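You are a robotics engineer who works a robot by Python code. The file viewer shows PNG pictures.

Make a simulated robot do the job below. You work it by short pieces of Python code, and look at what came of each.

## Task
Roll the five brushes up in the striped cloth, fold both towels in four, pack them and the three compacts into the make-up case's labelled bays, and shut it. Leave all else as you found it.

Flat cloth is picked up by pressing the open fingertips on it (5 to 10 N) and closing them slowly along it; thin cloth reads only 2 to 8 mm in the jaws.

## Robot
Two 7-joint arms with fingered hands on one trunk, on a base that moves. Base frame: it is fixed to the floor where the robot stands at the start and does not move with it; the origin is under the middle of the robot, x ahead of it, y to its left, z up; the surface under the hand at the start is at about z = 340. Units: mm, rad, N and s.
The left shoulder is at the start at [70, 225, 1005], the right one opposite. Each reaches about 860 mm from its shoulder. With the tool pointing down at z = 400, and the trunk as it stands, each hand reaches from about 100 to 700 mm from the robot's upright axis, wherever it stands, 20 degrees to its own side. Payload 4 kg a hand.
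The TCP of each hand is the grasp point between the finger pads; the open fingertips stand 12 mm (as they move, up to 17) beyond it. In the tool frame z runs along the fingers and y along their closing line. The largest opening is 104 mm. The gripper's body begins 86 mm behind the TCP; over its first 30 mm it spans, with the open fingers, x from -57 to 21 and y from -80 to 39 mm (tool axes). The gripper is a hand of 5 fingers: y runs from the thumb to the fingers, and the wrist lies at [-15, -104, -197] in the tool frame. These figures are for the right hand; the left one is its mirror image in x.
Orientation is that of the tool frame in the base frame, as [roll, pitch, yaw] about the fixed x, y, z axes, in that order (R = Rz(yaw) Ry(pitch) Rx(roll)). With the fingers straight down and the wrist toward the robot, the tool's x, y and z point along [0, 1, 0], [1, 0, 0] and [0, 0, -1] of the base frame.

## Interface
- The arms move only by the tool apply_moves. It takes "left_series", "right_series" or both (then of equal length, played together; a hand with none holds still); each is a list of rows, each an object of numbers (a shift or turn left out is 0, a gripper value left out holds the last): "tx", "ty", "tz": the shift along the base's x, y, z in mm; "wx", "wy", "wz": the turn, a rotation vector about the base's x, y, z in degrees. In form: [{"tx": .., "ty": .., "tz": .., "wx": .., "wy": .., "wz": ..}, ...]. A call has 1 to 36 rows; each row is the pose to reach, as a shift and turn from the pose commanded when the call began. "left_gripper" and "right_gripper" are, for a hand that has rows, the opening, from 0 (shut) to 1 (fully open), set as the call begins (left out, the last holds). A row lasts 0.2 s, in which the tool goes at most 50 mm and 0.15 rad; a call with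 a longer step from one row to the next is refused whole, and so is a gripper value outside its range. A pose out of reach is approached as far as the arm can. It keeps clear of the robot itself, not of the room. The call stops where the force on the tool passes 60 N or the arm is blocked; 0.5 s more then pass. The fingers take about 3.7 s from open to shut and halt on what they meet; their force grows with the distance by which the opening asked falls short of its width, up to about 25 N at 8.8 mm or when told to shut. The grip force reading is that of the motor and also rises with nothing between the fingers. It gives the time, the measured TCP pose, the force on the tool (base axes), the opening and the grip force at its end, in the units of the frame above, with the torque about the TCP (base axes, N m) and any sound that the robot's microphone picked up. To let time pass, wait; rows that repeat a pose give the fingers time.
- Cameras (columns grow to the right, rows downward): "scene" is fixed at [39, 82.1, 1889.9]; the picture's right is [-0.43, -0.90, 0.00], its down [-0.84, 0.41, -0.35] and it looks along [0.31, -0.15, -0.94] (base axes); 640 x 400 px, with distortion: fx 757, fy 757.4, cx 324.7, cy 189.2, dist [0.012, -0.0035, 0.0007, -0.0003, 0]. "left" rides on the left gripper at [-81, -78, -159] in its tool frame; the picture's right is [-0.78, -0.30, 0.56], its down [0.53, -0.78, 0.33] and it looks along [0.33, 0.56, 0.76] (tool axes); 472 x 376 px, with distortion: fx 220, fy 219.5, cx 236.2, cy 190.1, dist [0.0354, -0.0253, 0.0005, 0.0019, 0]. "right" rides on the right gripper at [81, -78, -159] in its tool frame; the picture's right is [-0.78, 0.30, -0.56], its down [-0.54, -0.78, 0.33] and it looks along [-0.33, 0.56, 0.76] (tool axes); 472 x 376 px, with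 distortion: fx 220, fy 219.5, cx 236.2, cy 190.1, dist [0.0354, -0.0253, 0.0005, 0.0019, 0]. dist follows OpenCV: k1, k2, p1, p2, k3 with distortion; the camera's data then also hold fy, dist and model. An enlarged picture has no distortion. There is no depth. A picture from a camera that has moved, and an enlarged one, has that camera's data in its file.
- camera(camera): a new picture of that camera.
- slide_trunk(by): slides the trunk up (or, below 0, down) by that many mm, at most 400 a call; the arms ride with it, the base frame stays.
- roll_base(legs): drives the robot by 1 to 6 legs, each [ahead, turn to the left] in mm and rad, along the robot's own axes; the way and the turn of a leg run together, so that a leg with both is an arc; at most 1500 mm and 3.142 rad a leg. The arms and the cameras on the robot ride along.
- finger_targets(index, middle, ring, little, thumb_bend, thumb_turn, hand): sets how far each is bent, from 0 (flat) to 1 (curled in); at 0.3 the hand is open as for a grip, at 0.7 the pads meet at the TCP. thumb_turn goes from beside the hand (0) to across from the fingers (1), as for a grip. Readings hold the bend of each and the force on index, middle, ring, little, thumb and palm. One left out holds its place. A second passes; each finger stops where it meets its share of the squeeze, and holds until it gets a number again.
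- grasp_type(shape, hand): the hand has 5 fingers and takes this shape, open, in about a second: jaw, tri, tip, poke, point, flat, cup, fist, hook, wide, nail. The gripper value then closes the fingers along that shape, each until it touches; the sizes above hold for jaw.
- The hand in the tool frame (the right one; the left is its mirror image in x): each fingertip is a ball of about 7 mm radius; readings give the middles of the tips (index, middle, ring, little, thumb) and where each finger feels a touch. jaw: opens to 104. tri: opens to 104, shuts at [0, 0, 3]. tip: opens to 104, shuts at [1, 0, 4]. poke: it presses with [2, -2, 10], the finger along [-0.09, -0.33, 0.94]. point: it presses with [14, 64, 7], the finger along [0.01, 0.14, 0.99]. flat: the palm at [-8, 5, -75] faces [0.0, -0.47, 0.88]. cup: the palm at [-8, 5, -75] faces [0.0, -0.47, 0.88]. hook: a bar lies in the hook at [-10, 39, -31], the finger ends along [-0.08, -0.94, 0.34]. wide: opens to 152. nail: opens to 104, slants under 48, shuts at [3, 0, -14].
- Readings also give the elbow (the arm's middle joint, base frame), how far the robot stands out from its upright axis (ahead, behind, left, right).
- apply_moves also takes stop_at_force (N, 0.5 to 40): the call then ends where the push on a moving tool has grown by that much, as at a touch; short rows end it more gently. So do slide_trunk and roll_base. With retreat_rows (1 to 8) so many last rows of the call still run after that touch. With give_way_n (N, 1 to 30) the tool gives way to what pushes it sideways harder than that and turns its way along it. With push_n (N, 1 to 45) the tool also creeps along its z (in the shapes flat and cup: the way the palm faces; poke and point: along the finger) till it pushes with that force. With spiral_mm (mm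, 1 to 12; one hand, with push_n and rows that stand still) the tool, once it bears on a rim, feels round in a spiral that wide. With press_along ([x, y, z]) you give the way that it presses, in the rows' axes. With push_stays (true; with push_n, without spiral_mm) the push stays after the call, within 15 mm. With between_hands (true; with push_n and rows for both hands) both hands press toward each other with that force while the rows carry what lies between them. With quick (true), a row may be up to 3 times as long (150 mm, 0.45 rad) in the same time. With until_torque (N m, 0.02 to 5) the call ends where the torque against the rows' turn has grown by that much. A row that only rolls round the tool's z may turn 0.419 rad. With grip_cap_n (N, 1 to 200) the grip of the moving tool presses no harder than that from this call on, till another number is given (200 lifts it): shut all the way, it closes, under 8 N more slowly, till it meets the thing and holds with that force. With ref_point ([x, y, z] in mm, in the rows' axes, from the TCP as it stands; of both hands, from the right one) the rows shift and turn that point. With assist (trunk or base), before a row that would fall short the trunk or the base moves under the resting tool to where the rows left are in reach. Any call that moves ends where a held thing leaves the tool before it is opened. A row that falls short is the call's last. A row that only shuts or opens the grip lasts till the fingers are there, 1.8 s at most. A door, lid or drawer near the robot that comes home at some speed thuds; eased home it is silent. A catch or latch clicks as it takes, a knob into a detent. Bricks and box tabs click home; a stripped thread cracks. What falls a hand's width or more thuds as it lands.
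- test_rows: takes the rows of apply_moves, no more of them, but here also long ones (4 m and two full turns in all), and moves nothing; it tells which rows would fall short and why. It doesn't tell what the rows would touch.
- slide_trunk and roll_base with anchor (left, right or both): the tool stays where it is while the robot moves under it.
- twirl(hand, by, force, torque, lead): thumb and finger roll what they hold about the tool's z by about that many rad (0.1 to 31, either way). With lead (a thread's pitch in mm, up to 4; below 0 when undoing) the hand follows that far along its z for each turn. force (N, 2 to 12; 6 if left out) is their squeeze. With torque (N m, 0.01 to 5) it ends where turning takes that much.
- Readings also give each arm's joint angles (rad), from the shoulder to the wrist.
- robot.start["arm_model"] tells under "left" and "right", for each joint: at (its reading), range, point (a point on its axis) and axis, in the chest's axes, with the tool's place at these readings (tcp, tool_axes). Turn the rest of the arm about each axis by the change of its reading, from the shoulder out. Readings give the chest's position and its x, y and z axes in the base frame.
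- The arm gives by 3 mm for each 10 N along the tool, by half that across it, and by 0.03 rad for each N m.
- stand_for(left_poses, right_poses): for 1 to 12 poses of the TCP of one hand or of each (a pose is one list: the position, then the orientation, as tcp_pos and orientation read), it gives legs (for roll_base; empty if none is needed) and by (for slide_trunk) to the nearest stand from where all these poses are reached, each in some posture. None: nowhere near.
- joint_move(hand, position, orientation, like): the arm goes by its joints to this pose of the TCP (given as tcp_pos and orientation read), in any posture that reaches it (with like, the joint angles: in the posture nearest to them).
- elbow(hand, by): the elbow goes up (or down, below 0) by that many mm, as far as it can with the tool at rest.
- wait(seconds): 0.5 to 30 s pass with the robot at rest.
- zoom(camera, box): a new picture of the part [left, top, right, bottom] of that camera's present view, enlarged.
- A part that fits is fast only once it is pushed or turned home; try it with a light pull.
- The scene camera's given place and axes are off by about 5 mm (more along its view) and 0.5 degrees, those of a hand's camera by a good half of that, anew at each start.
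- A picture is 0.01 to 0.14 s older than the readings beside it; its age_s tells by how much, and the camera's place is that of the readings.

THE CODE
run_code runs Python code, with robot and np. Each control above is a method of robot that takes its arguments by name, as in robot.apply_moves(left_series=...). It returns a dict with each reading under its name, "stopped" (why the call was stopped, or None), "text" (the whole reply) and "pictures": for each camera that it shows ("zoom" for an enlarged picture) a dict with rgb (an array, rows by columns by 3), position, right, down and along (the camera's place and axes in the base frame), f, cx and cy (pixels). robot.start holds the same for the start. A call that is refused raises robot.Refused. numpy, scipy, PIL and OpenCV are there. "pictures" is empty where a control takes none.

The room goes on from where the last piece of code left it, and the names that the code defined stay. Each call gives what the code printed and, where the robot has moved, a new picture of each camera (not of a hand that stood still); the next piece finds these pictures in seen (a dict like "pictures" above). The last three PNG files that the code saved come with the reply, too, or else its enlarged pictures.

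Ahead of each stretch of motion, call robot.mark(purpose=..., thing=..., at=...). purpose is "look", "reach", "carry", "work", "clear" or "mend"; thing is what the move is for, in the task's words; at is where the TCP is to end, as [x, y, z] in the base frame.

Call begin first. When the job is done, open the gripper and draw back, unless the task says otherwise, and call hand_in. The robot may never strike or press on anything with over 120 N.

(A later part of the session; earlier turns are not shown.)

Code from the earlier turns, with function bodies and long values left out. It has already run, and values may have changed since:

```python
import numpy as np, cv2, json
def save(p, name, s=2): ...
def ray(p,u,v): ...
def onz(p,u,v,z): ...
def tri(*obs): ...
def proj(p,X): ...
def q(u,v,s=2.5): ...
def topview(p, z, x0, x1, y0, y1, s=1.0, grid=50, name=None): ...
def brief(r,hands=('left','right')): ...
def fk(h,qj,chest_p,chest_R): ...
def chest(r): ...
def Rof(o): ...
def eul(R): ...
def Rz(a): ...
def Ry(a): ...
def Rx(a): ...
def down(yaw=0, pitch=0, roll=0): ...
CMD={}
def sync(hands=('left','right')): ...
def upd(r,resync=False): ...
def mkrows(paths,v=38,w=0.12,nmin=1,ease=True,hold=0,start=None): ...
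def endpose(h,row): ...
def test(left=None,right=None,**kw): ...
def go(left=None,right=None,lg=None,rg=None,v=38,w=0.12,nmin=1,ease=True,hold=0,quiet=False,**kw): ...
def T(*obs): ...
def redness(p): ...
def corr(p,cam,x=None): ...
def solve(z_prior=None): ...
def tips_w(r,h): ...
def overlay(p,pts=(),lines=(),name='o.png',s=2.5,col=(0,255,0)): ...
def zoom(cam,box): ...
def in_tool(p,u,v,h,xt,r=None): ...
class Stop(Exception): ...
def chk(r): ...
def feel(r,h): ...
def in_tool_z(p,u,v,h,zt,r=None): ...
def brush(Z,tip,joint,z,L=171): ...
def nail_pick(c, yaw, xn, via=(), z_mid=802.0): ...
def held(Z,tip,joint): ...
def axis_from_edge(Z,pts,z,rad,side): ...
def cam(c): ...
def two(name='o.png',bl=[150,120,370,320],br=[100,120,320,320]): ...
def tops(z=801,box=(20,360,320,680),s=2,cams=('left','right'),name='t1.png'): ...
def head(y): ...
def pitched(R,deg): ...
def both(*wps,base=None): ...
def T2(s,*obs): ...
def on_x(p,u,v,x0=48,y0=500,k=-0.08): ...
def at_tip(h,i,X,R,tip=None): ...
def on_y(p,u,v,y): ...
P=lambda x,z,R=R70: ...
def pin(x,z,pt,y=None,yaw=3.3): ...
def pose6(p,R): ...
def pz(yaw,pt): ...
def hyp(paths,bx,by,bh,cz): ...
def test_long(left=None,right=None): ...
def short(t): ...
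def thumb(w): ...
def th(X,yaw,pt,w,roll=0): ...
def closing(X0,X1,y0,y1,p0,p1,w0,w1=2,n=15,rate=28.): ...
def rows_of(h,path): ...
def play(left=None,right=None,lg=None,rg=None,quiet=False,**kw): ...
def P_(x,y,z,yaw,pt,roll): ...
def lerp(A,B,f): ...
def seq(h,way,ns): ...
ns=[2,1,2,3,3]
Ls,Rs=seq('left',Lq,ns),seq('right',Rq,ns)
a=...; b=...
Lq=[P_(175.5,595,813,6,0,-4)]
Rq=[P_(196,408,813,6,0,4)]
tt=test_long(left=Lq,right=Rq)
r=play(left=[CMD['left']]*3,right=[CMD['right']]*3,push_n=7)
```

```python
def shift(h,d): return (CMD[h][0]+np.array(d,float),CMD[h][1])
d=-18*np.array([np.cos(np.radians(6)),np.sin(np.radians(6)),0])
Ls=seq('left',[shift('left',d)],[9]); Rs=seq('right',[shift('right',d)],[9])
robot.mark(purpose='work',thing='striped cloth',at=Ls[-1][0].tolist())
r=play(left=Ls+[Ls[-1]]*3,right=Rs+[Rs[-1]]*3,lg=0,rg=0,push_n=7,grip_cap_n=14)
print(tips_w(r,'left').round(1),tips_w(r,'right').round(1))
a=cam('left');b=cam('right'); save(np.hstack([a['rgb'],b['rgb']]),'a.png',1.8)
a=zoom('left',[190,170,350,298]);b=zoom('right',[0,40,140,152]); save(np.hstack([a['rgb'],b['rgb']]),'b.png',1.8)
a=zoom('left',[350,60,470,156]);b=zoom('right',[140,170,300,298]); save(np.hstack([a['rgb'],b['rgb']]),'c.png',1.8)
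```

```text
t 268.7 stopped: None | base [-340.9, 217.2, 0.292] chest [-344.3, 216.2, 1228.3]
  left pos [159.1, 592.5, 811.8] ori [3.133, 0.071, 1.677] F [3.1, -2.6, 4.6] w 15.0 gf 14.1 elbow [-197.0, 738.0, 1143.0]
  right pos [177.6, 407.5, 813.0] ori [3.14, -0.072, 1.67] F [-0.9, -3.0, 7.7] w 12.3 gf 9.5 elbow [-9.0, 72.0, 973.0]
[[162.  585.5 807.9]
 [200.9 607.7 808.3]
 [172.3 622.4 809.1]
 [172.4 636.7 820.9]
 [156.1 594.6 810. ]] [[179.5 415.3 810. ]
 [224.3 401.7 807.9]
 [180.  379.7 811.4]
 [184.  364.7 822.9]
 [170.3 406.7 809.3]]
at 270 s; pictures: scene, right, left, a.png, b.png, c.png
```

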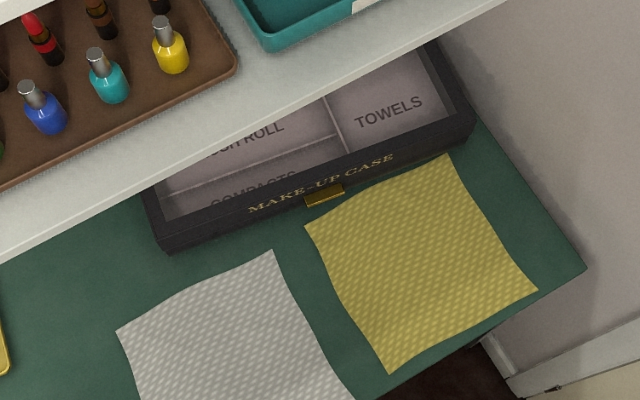

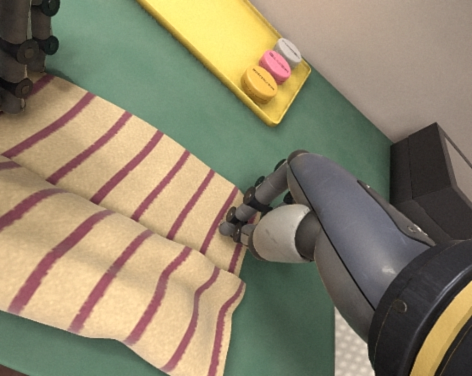

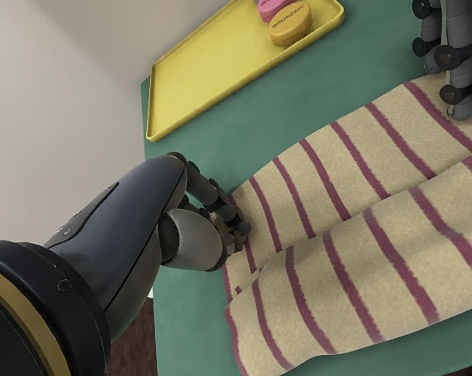

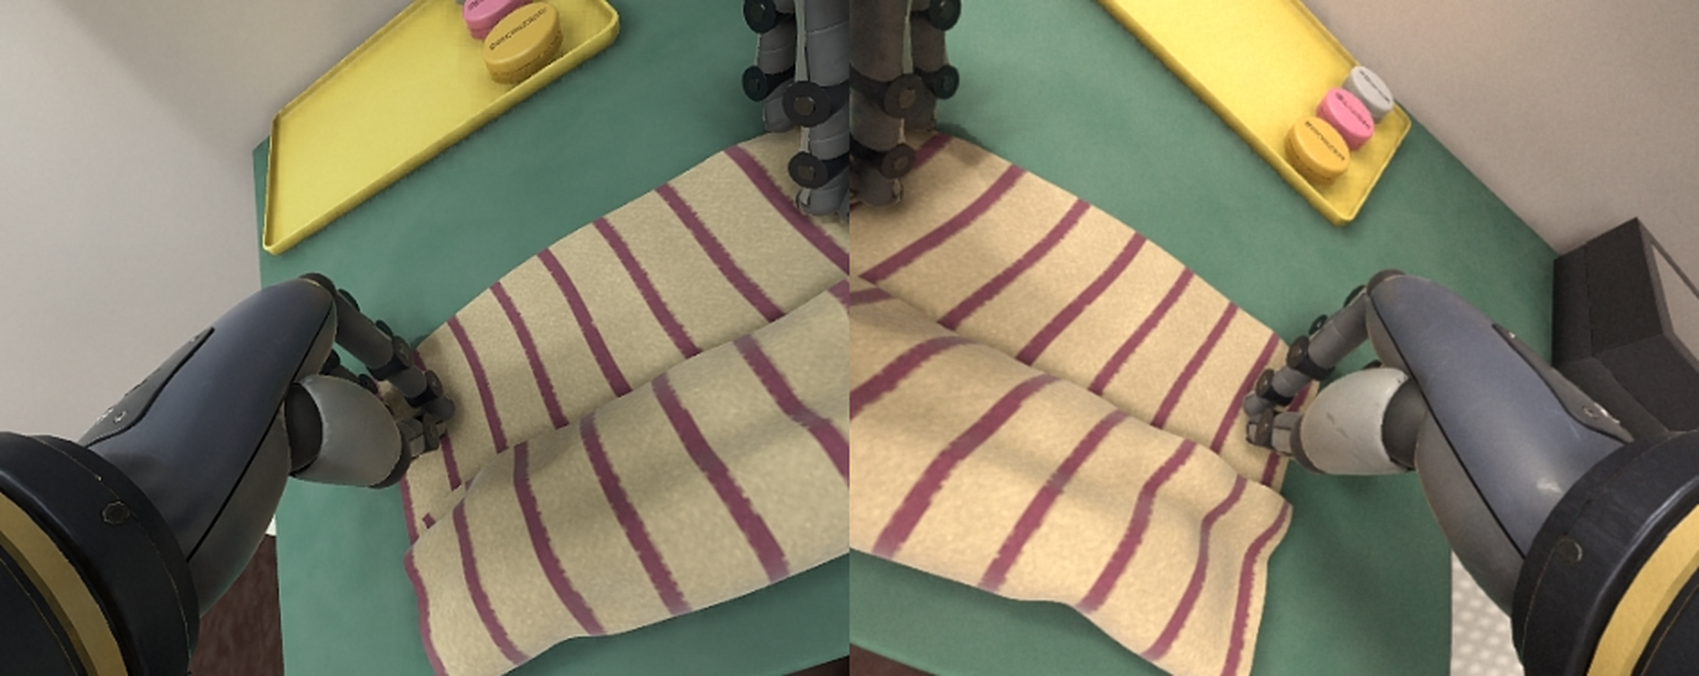

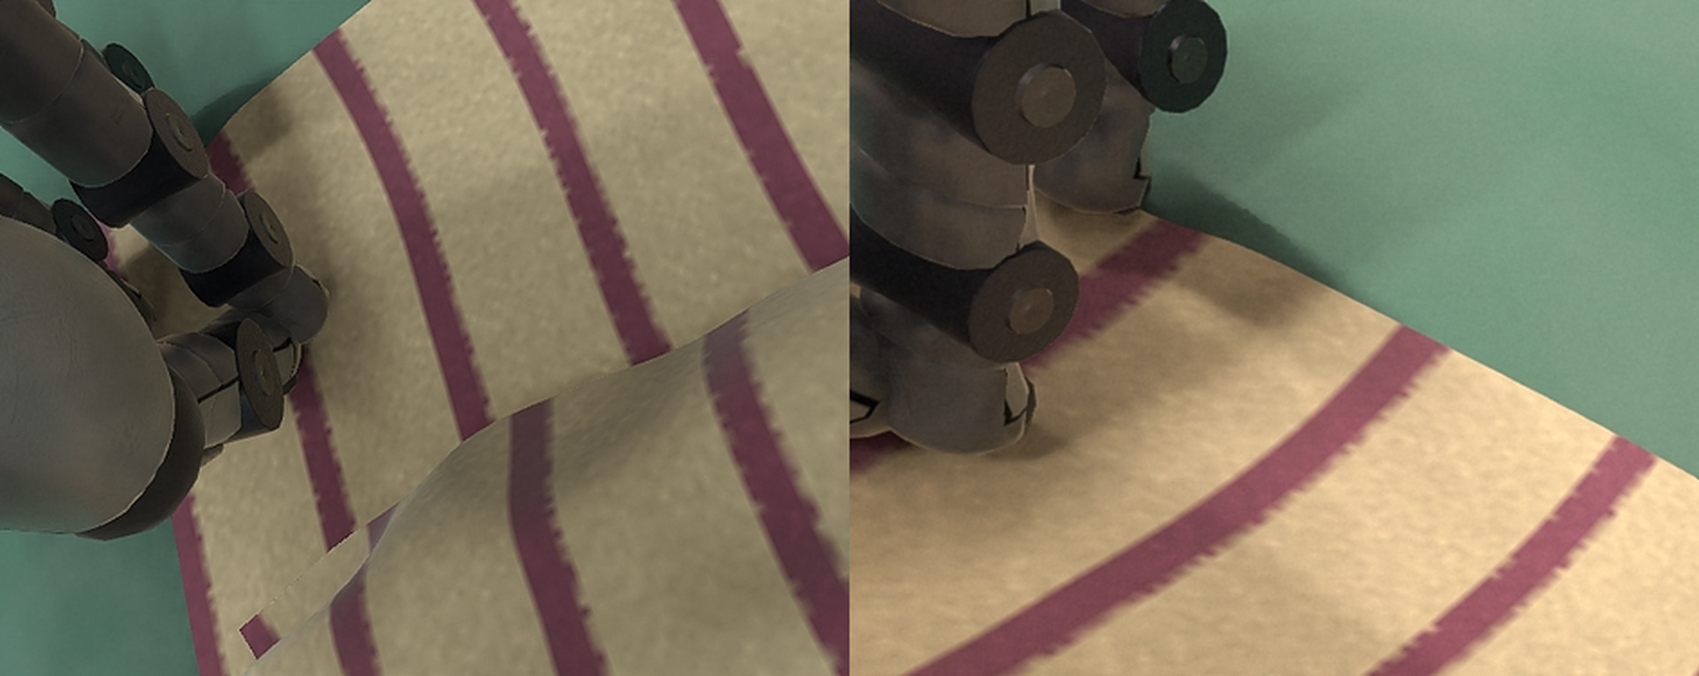

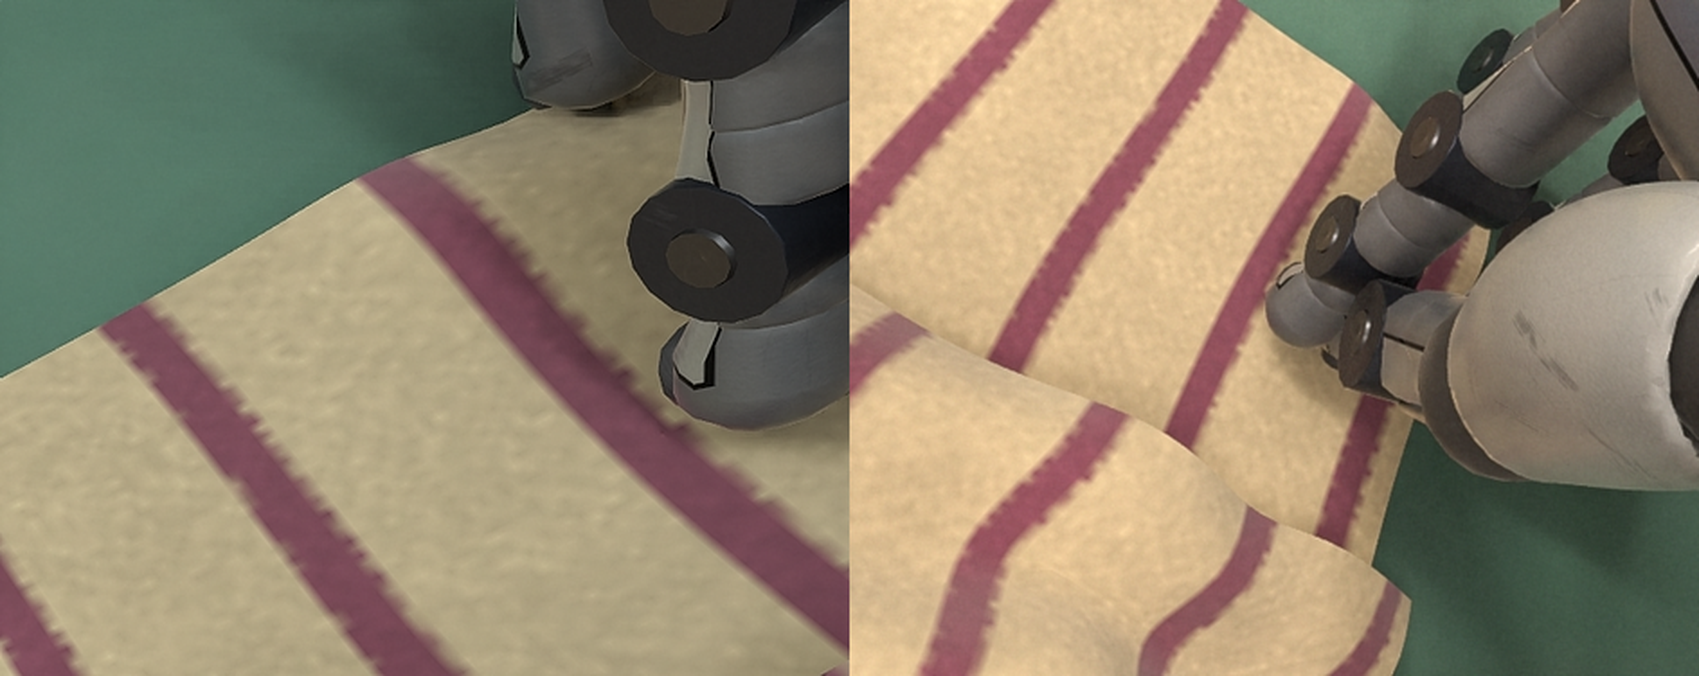

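```python
Lq=[P_(160,592.5,818,6,0,-4),P_(172,595,819,3,1.5,-1.5),P_(172,595,815,3,1.5,-1.5)]
Rq=[P_(178,407.5,819,6,0,4),P_(193,405,819,9,1.5,1.5),P_(193,405,815,9,1.5,1.5)]
ns=[2,6,2]
Ls,Rs=seq('left',Lq,ns),seq('right',Rq,ns)
tt=test_long(left=Ls,right=Rs); print(tt)
if 'every row' in tt:
    robot.mark(purpose='mend',thing='striped cloth',at=Lq[-1][0].tolist())
    r=play(left=Ls,right=Rs,lg=52/104,rg=52/104); print(tips_w(r,'left').round(1),tips_w(r,'right').round(1))
    ps=tops(801,(20,300,340,680),2.5)
```

```text
every row is in reach
t 274.9 stopped: None | base [-340.9, 217.2, 0.292] chest [-343.7, 216.6, 1228.4]
  left pos [170.1, 595.4, 812.4] ori [3.128, 0.024, 1.625] F [1.7, -2.3, 2.5] w 52.4 gf 0.0 elbow [-187.0, 733.0, 1145.0]
  right pos [193.6, 404.3, 812.5] ori [3.124, -0.019, 1.725] F [-0.6, -2.5, 6.2] w 52.4 gf 0.0 elbow [-0.0, 73.0, 980.0]
[[203.6 591.8 808.9]
 [203.1 607.7 808.5]
 [202.4 625.4 811.8]
 [202.6 640.2 824.5]
 [136.5 594.  809.1]] [[225.  415.9 808.6]
 [227.9 398.5 810.3]
 [231.2 381.6 811.8]
 [234.1 366.6 823.9]
 [160.6 398.6 808.9]]
at 275 s; pictures: scene, right, left, t1.png
```

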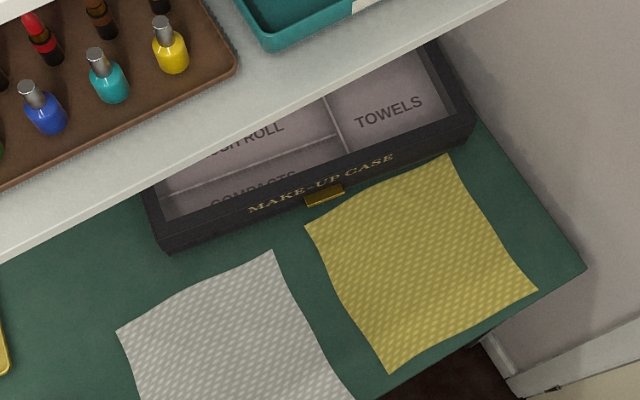

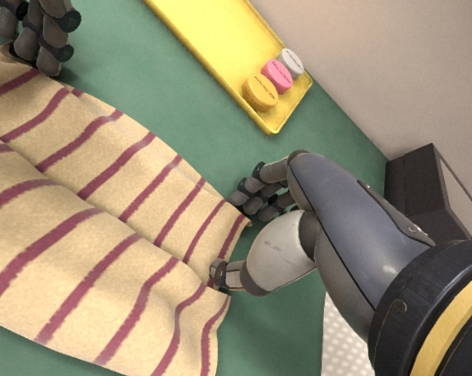

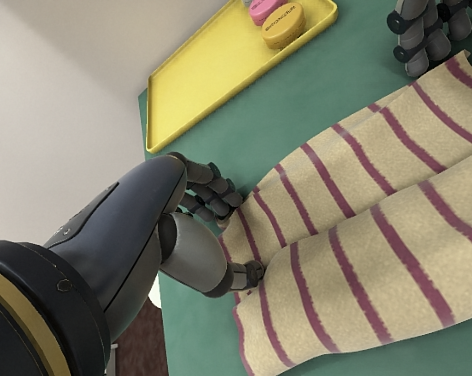

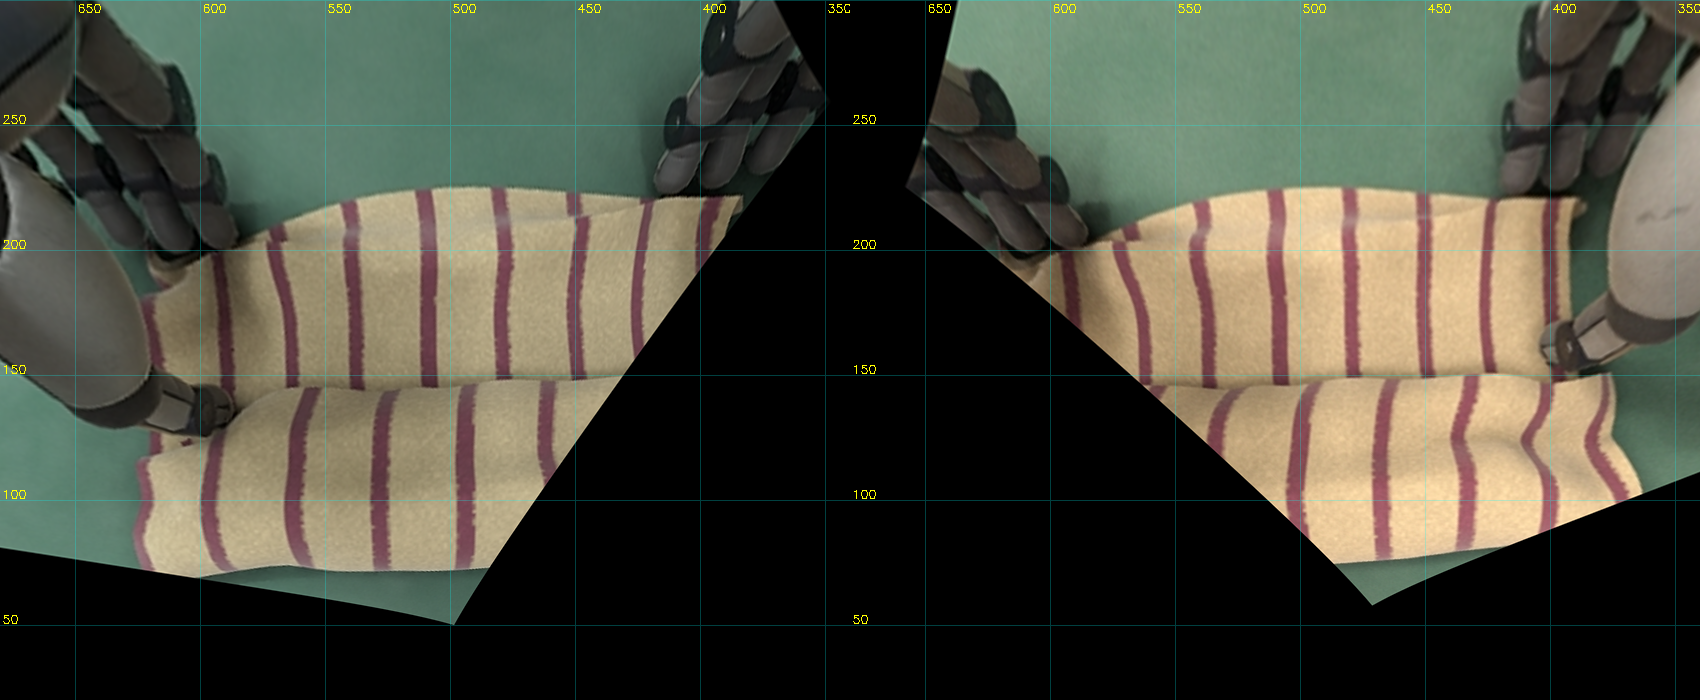

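```python
a=zoom('left',[190,130,400,298]); save(a,'a.png',2.4)
b=zoom('right',[0,30,280,254]); save(b,'b.png',2.4)
c=zoom('left',[300,30,470,166]); save(c,'c.png',2.2)
```

```text
at 275 s; pictures: a.png, b.png, c.png
```

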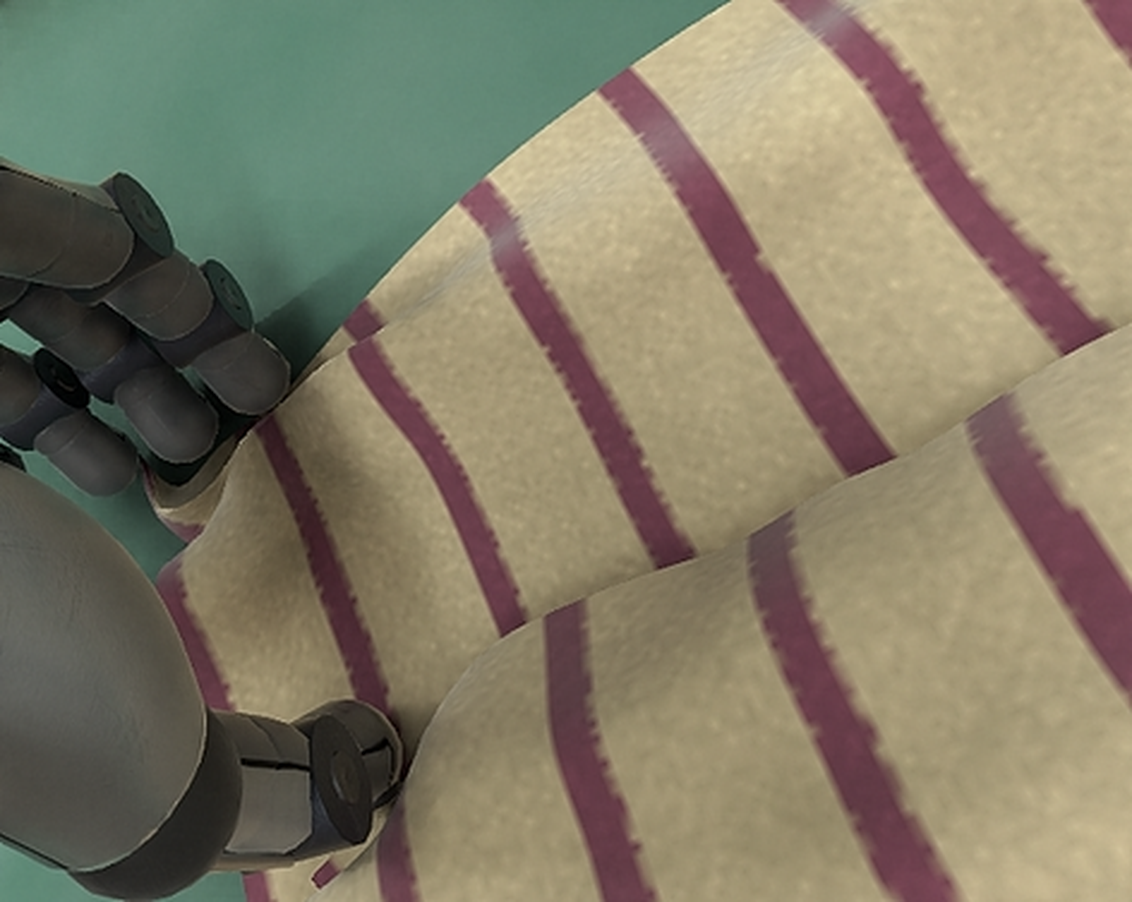

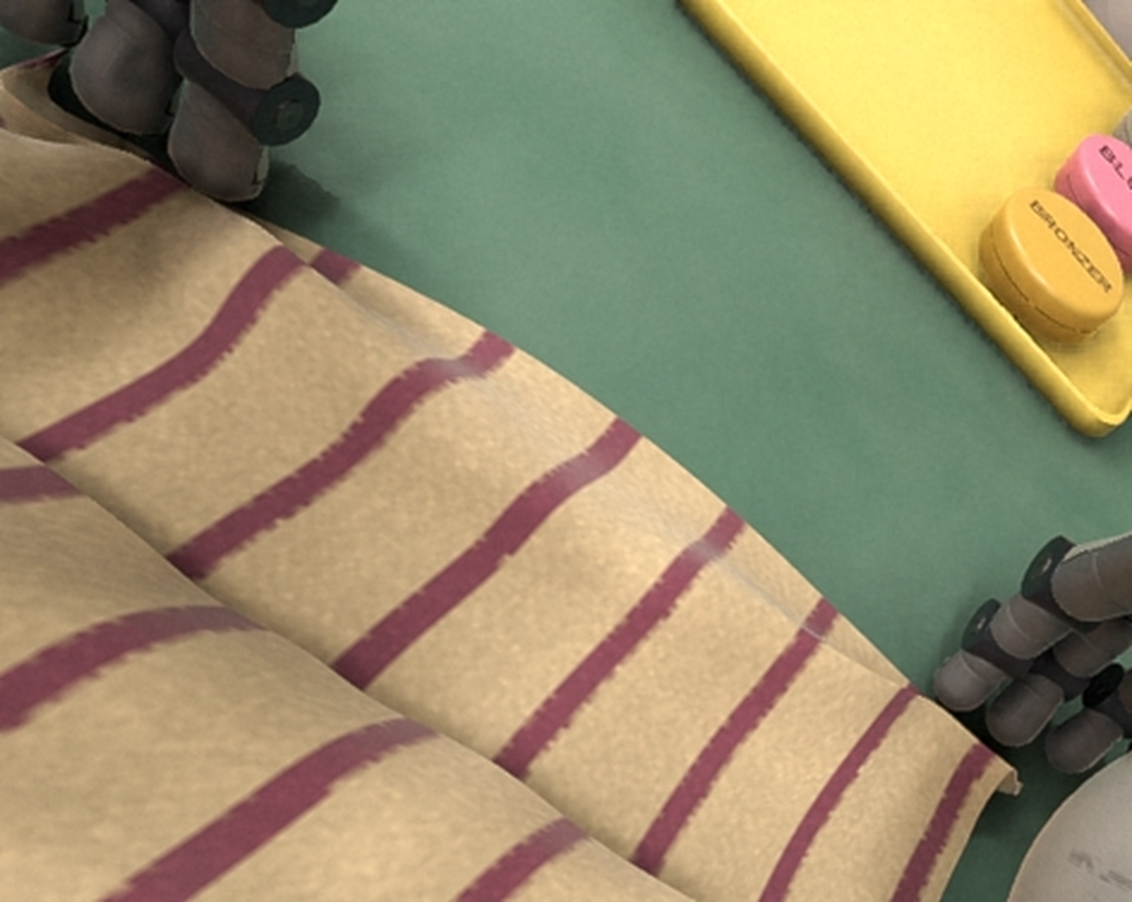

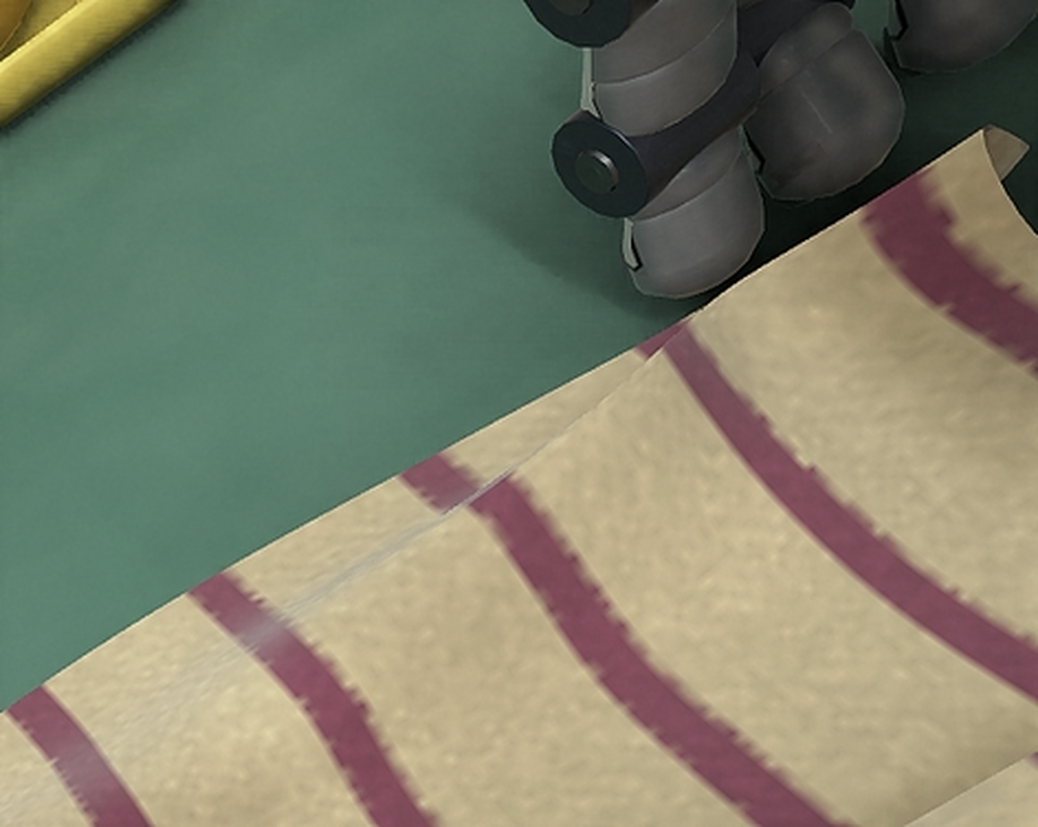

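```python
sync()
Lq=[(CMD['left'][0]+[0,0,0.3],down(3,-1.5,-1.5))]; Rq=[(CMD['right'][0]+[0,0,0.3],down(9,-1.5,2.5))]
robot.mark(purpose='work',thing='striped cloth',at=Lq[-1][0].tolist())
r=play(left=seq('left',Lq,[1])+Lq*3,right=seq('right',Rq,[1])+Rq*3,push_n=4)
print(tips_w(r,'left').round(1),tips_w(r,'right').round(1),r['left_finger forces'],r['right_finger forces'])
Ls=seq('left',[shift('left',[-3,0,0])],[9]); Rs=seq('right',[shift('right',[-3,0,0])],[9])
r=play(left=Ls+[Ls[-1]]*3,right=Rs+[Rs[-1]]*3,lg=0,rg=0,push_n=4,grip_cap_n=22)
print(tips_w(r,'left').round(1),tips_w(r,'right').round(1))
a=cam('left');b=cam('right'); save(np.hstack([a['rgb'],b['rgb']]),'a.png',1.8)
a=zoom('left',[190,170,350,298]);b=zoom('right',[0,30,140,142]); save(np.hstack([a['rgb'],b['rgb']]),'b.png',1.8)
a=zoom('left',[350,40,470,136]);b=zoom('right',[140,170,300,298]); save(np.hstack([a['rgb'],b['rgb']]),'c.png',1.8)
```

```text
t 276.1 stopped: None | base [-340.9, 217.2, 0.292] chest [-343.9, 216.6, 1228.3]
  left pos [170.4, 595.6, 812.1] ori [-3.126, 0.024, 1.624] F [1.8, -0.3, 3.4] w 51.9 gf 0.1 elbow [-182.0, 731.0, 1148.0]
  right pos [193.8, 404.4, 812.6] ori [-3.122, -0.047, 1.734] F [-0.4, -0.8, 3.4] w 51.5 gf 0.1 elbow [1.0, 71.0, 981.0]
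[[203.8 592.  807.6]
 [203.  608.5 808. ]
 [202.7 625.5 810.5]
 [203.4 640.4 823.2]
 [136.7 594.3 809.8]] [[224.9 416.4 807.7]
 [227.1 400.2 807.2]
 [231.6 382.1 809.8]
 [235.1 366.9 821.5]
 [160.8 398.5 810.2]] [0.0, 3.8, 0.1, 0.1, 0.1, 0.0] [0.0, 3.5, 0.0, 0.0, 0.0, 0.1]
t 281.7 stopped: None | base [-340.9, 217.2, 0.292] chest [-343.8, 216.3, 1228.3]
  left pos [166.9, 595.0, 812.1] ori [-3.122, 0.026, 1.624] F [2.9, -2.2, 4.0] w 5.5 gf 21.9 elbow [-184.0, 733.0, 1148.0]
  right pos [191.1, 404.6, 812.5] ori [-3.121, -0.051, 1.734] F [0.5, -0.8, 4.6] w 0.0 gf 21.7 elbow [-1.0, 71.0, 979.0]
[[180.6 589.2 808.7]
 [179.3 606.8 809.3]
 [175.3 623.1 811.1]
 [177.7 639.1 822.8]
 [171.2 595.4 811.7]] [[193.3 412.1 808.4]
 [199.1 393.7 808. ]
 [195.4 376.5 810.5]
 [200.8 361.6 823.6]
 [190.9 403.4 809.5]]
at 282 s; pictures: scene, right, left, a.png, b.png, c.png
```

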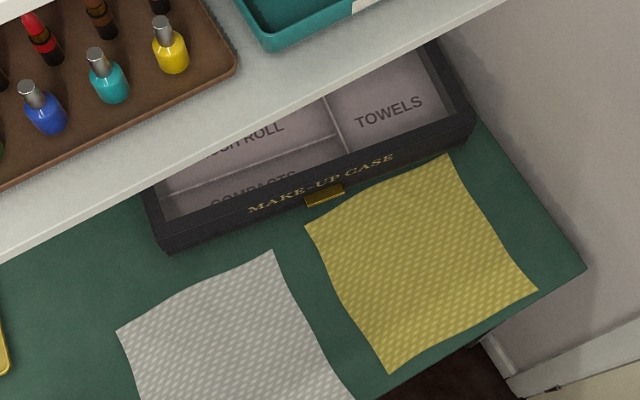

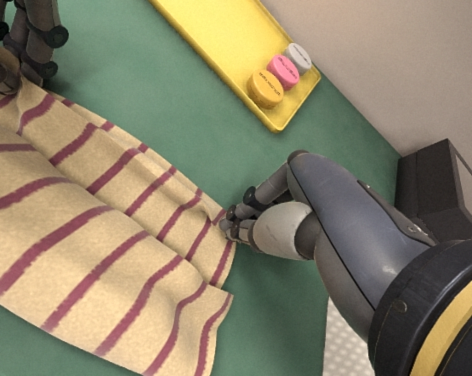

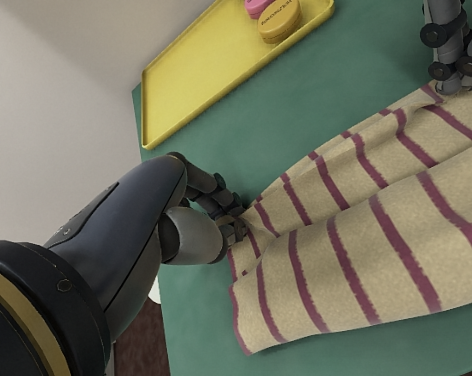

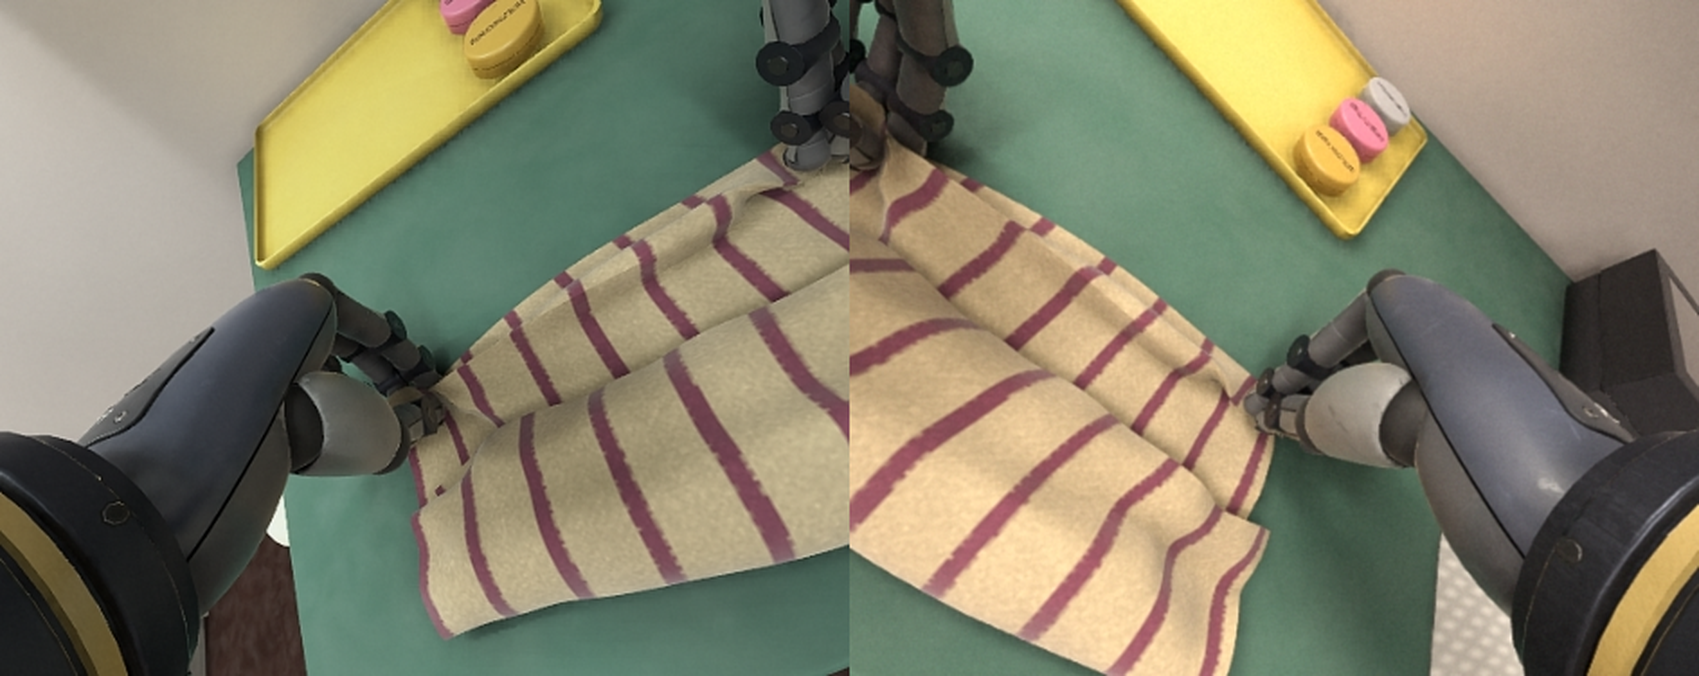

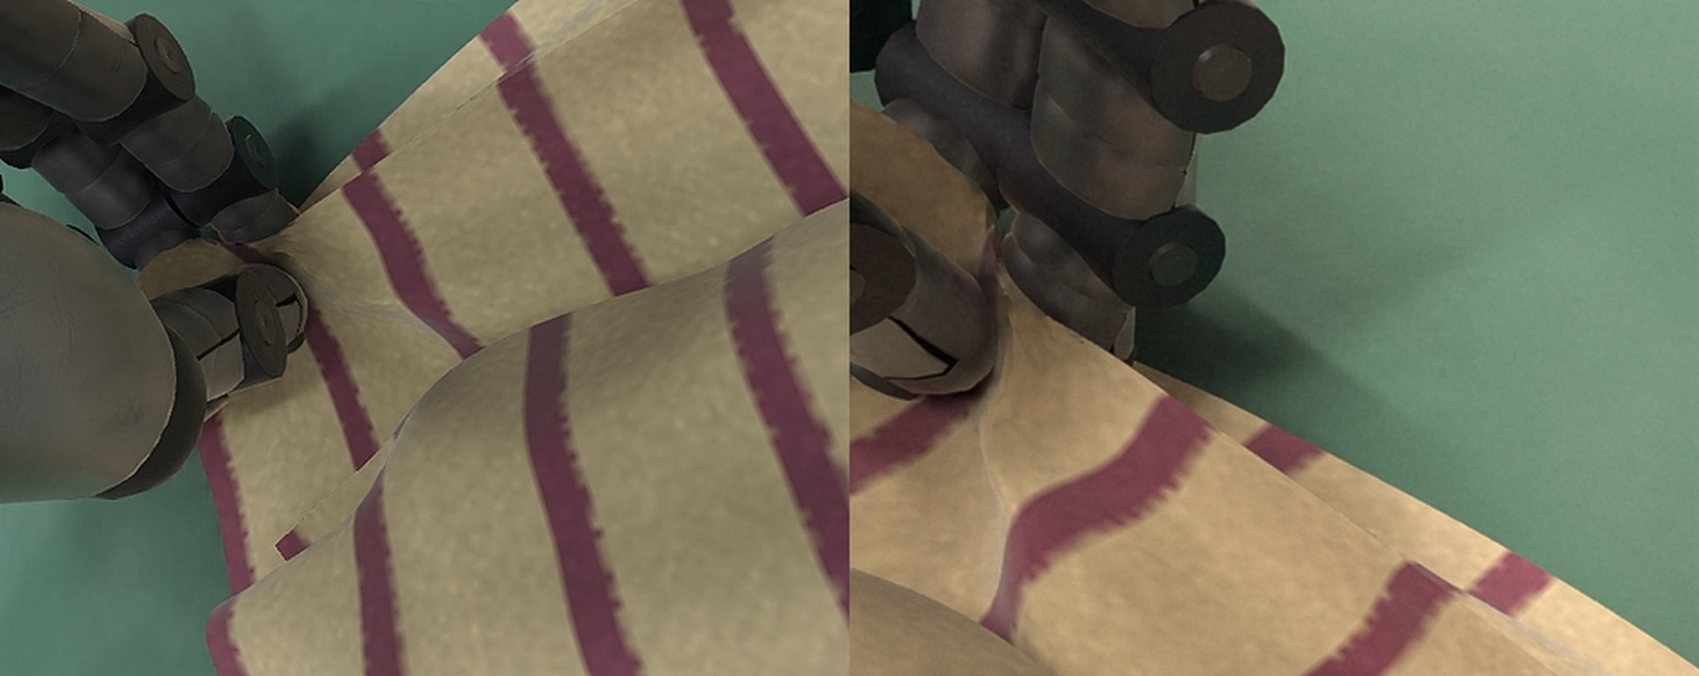

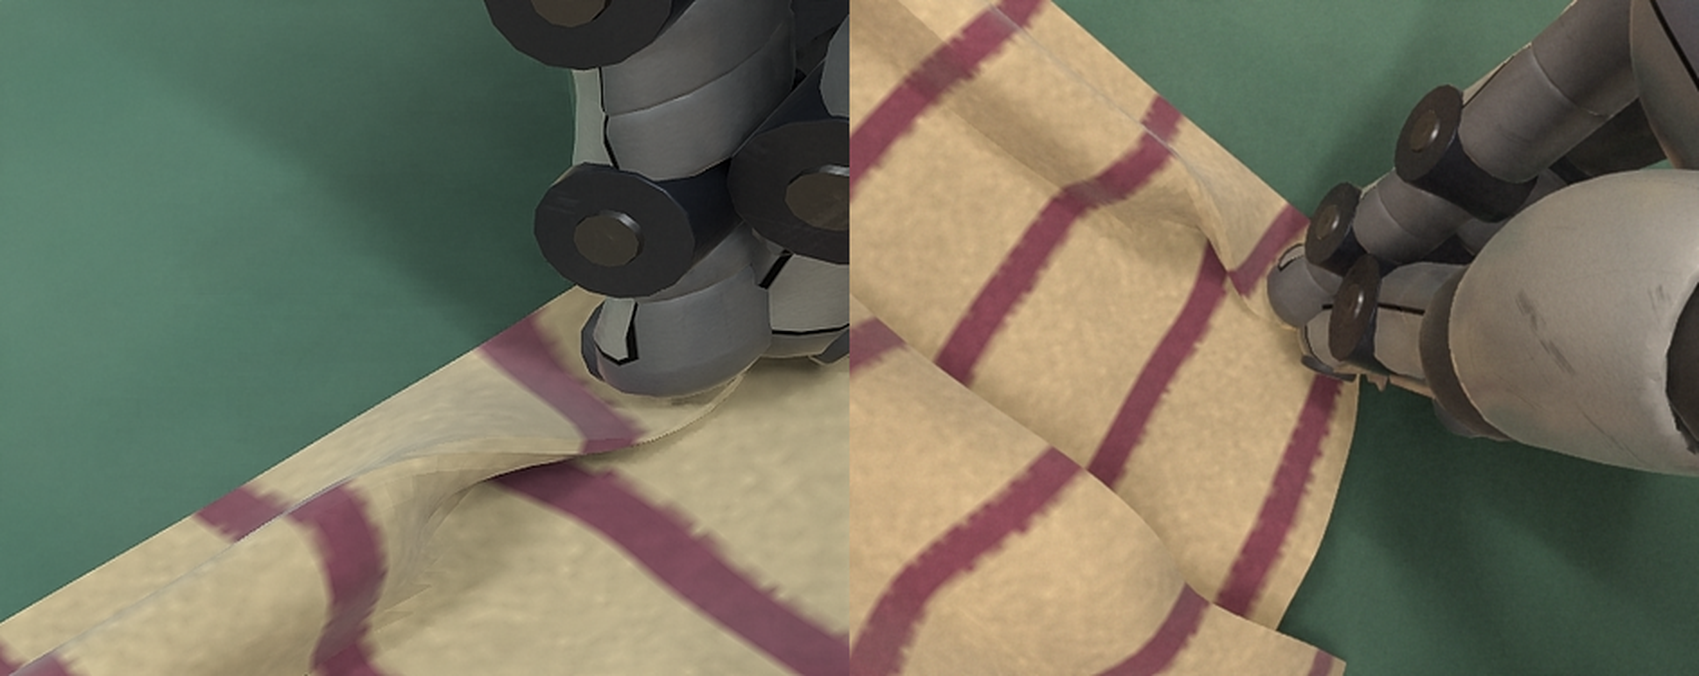

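```python
Lq=[shift('left',[-4,0,20])]; Rq=[shift('right',[-4,0,20])]
r=go(left=Lq,right=Rq,v=8); sync()
a=cam('left');b=cam('right'); save(np.hstack([a['rgb'],b['rgb']]),'a.png',1.8)
a=zoom('left',[190,170,350,298]);b=zoom('right',[0,30,140,142]); save(np.hstack([a['rgb'],b['rgb']]),'b.png',1.8)
a=zoom('left',[350,40,470,136]);b=zoom('right',[140,170,300,298]); save(np.hstack([a['rgb'],b['rgb']]),'c.png',1.8)
```

```text
t 283.1 stopped: None | base [-340.9, 217.2, 0.292] chest [-343.0, 216.9, 1228.3]
  left pos [162.9, 595.6, 830.4] ori [-3.121, 0.026, 1.625] F [1.1, -2.0, -1.0] w 5.5 gf 21.6 elbow [-191.0, 739.0, 1157.0]
  right pos [187.1, 404.2, 830.0] ori [-3.117, -0.047, 1.732] F [1.2, -0.2, -1.1] w 0.0 gf 22.0 elbow [2.0, 71.0, 981.0]
at 283 s; pictures: scene, right, left, a.png, b.png, c.png
```

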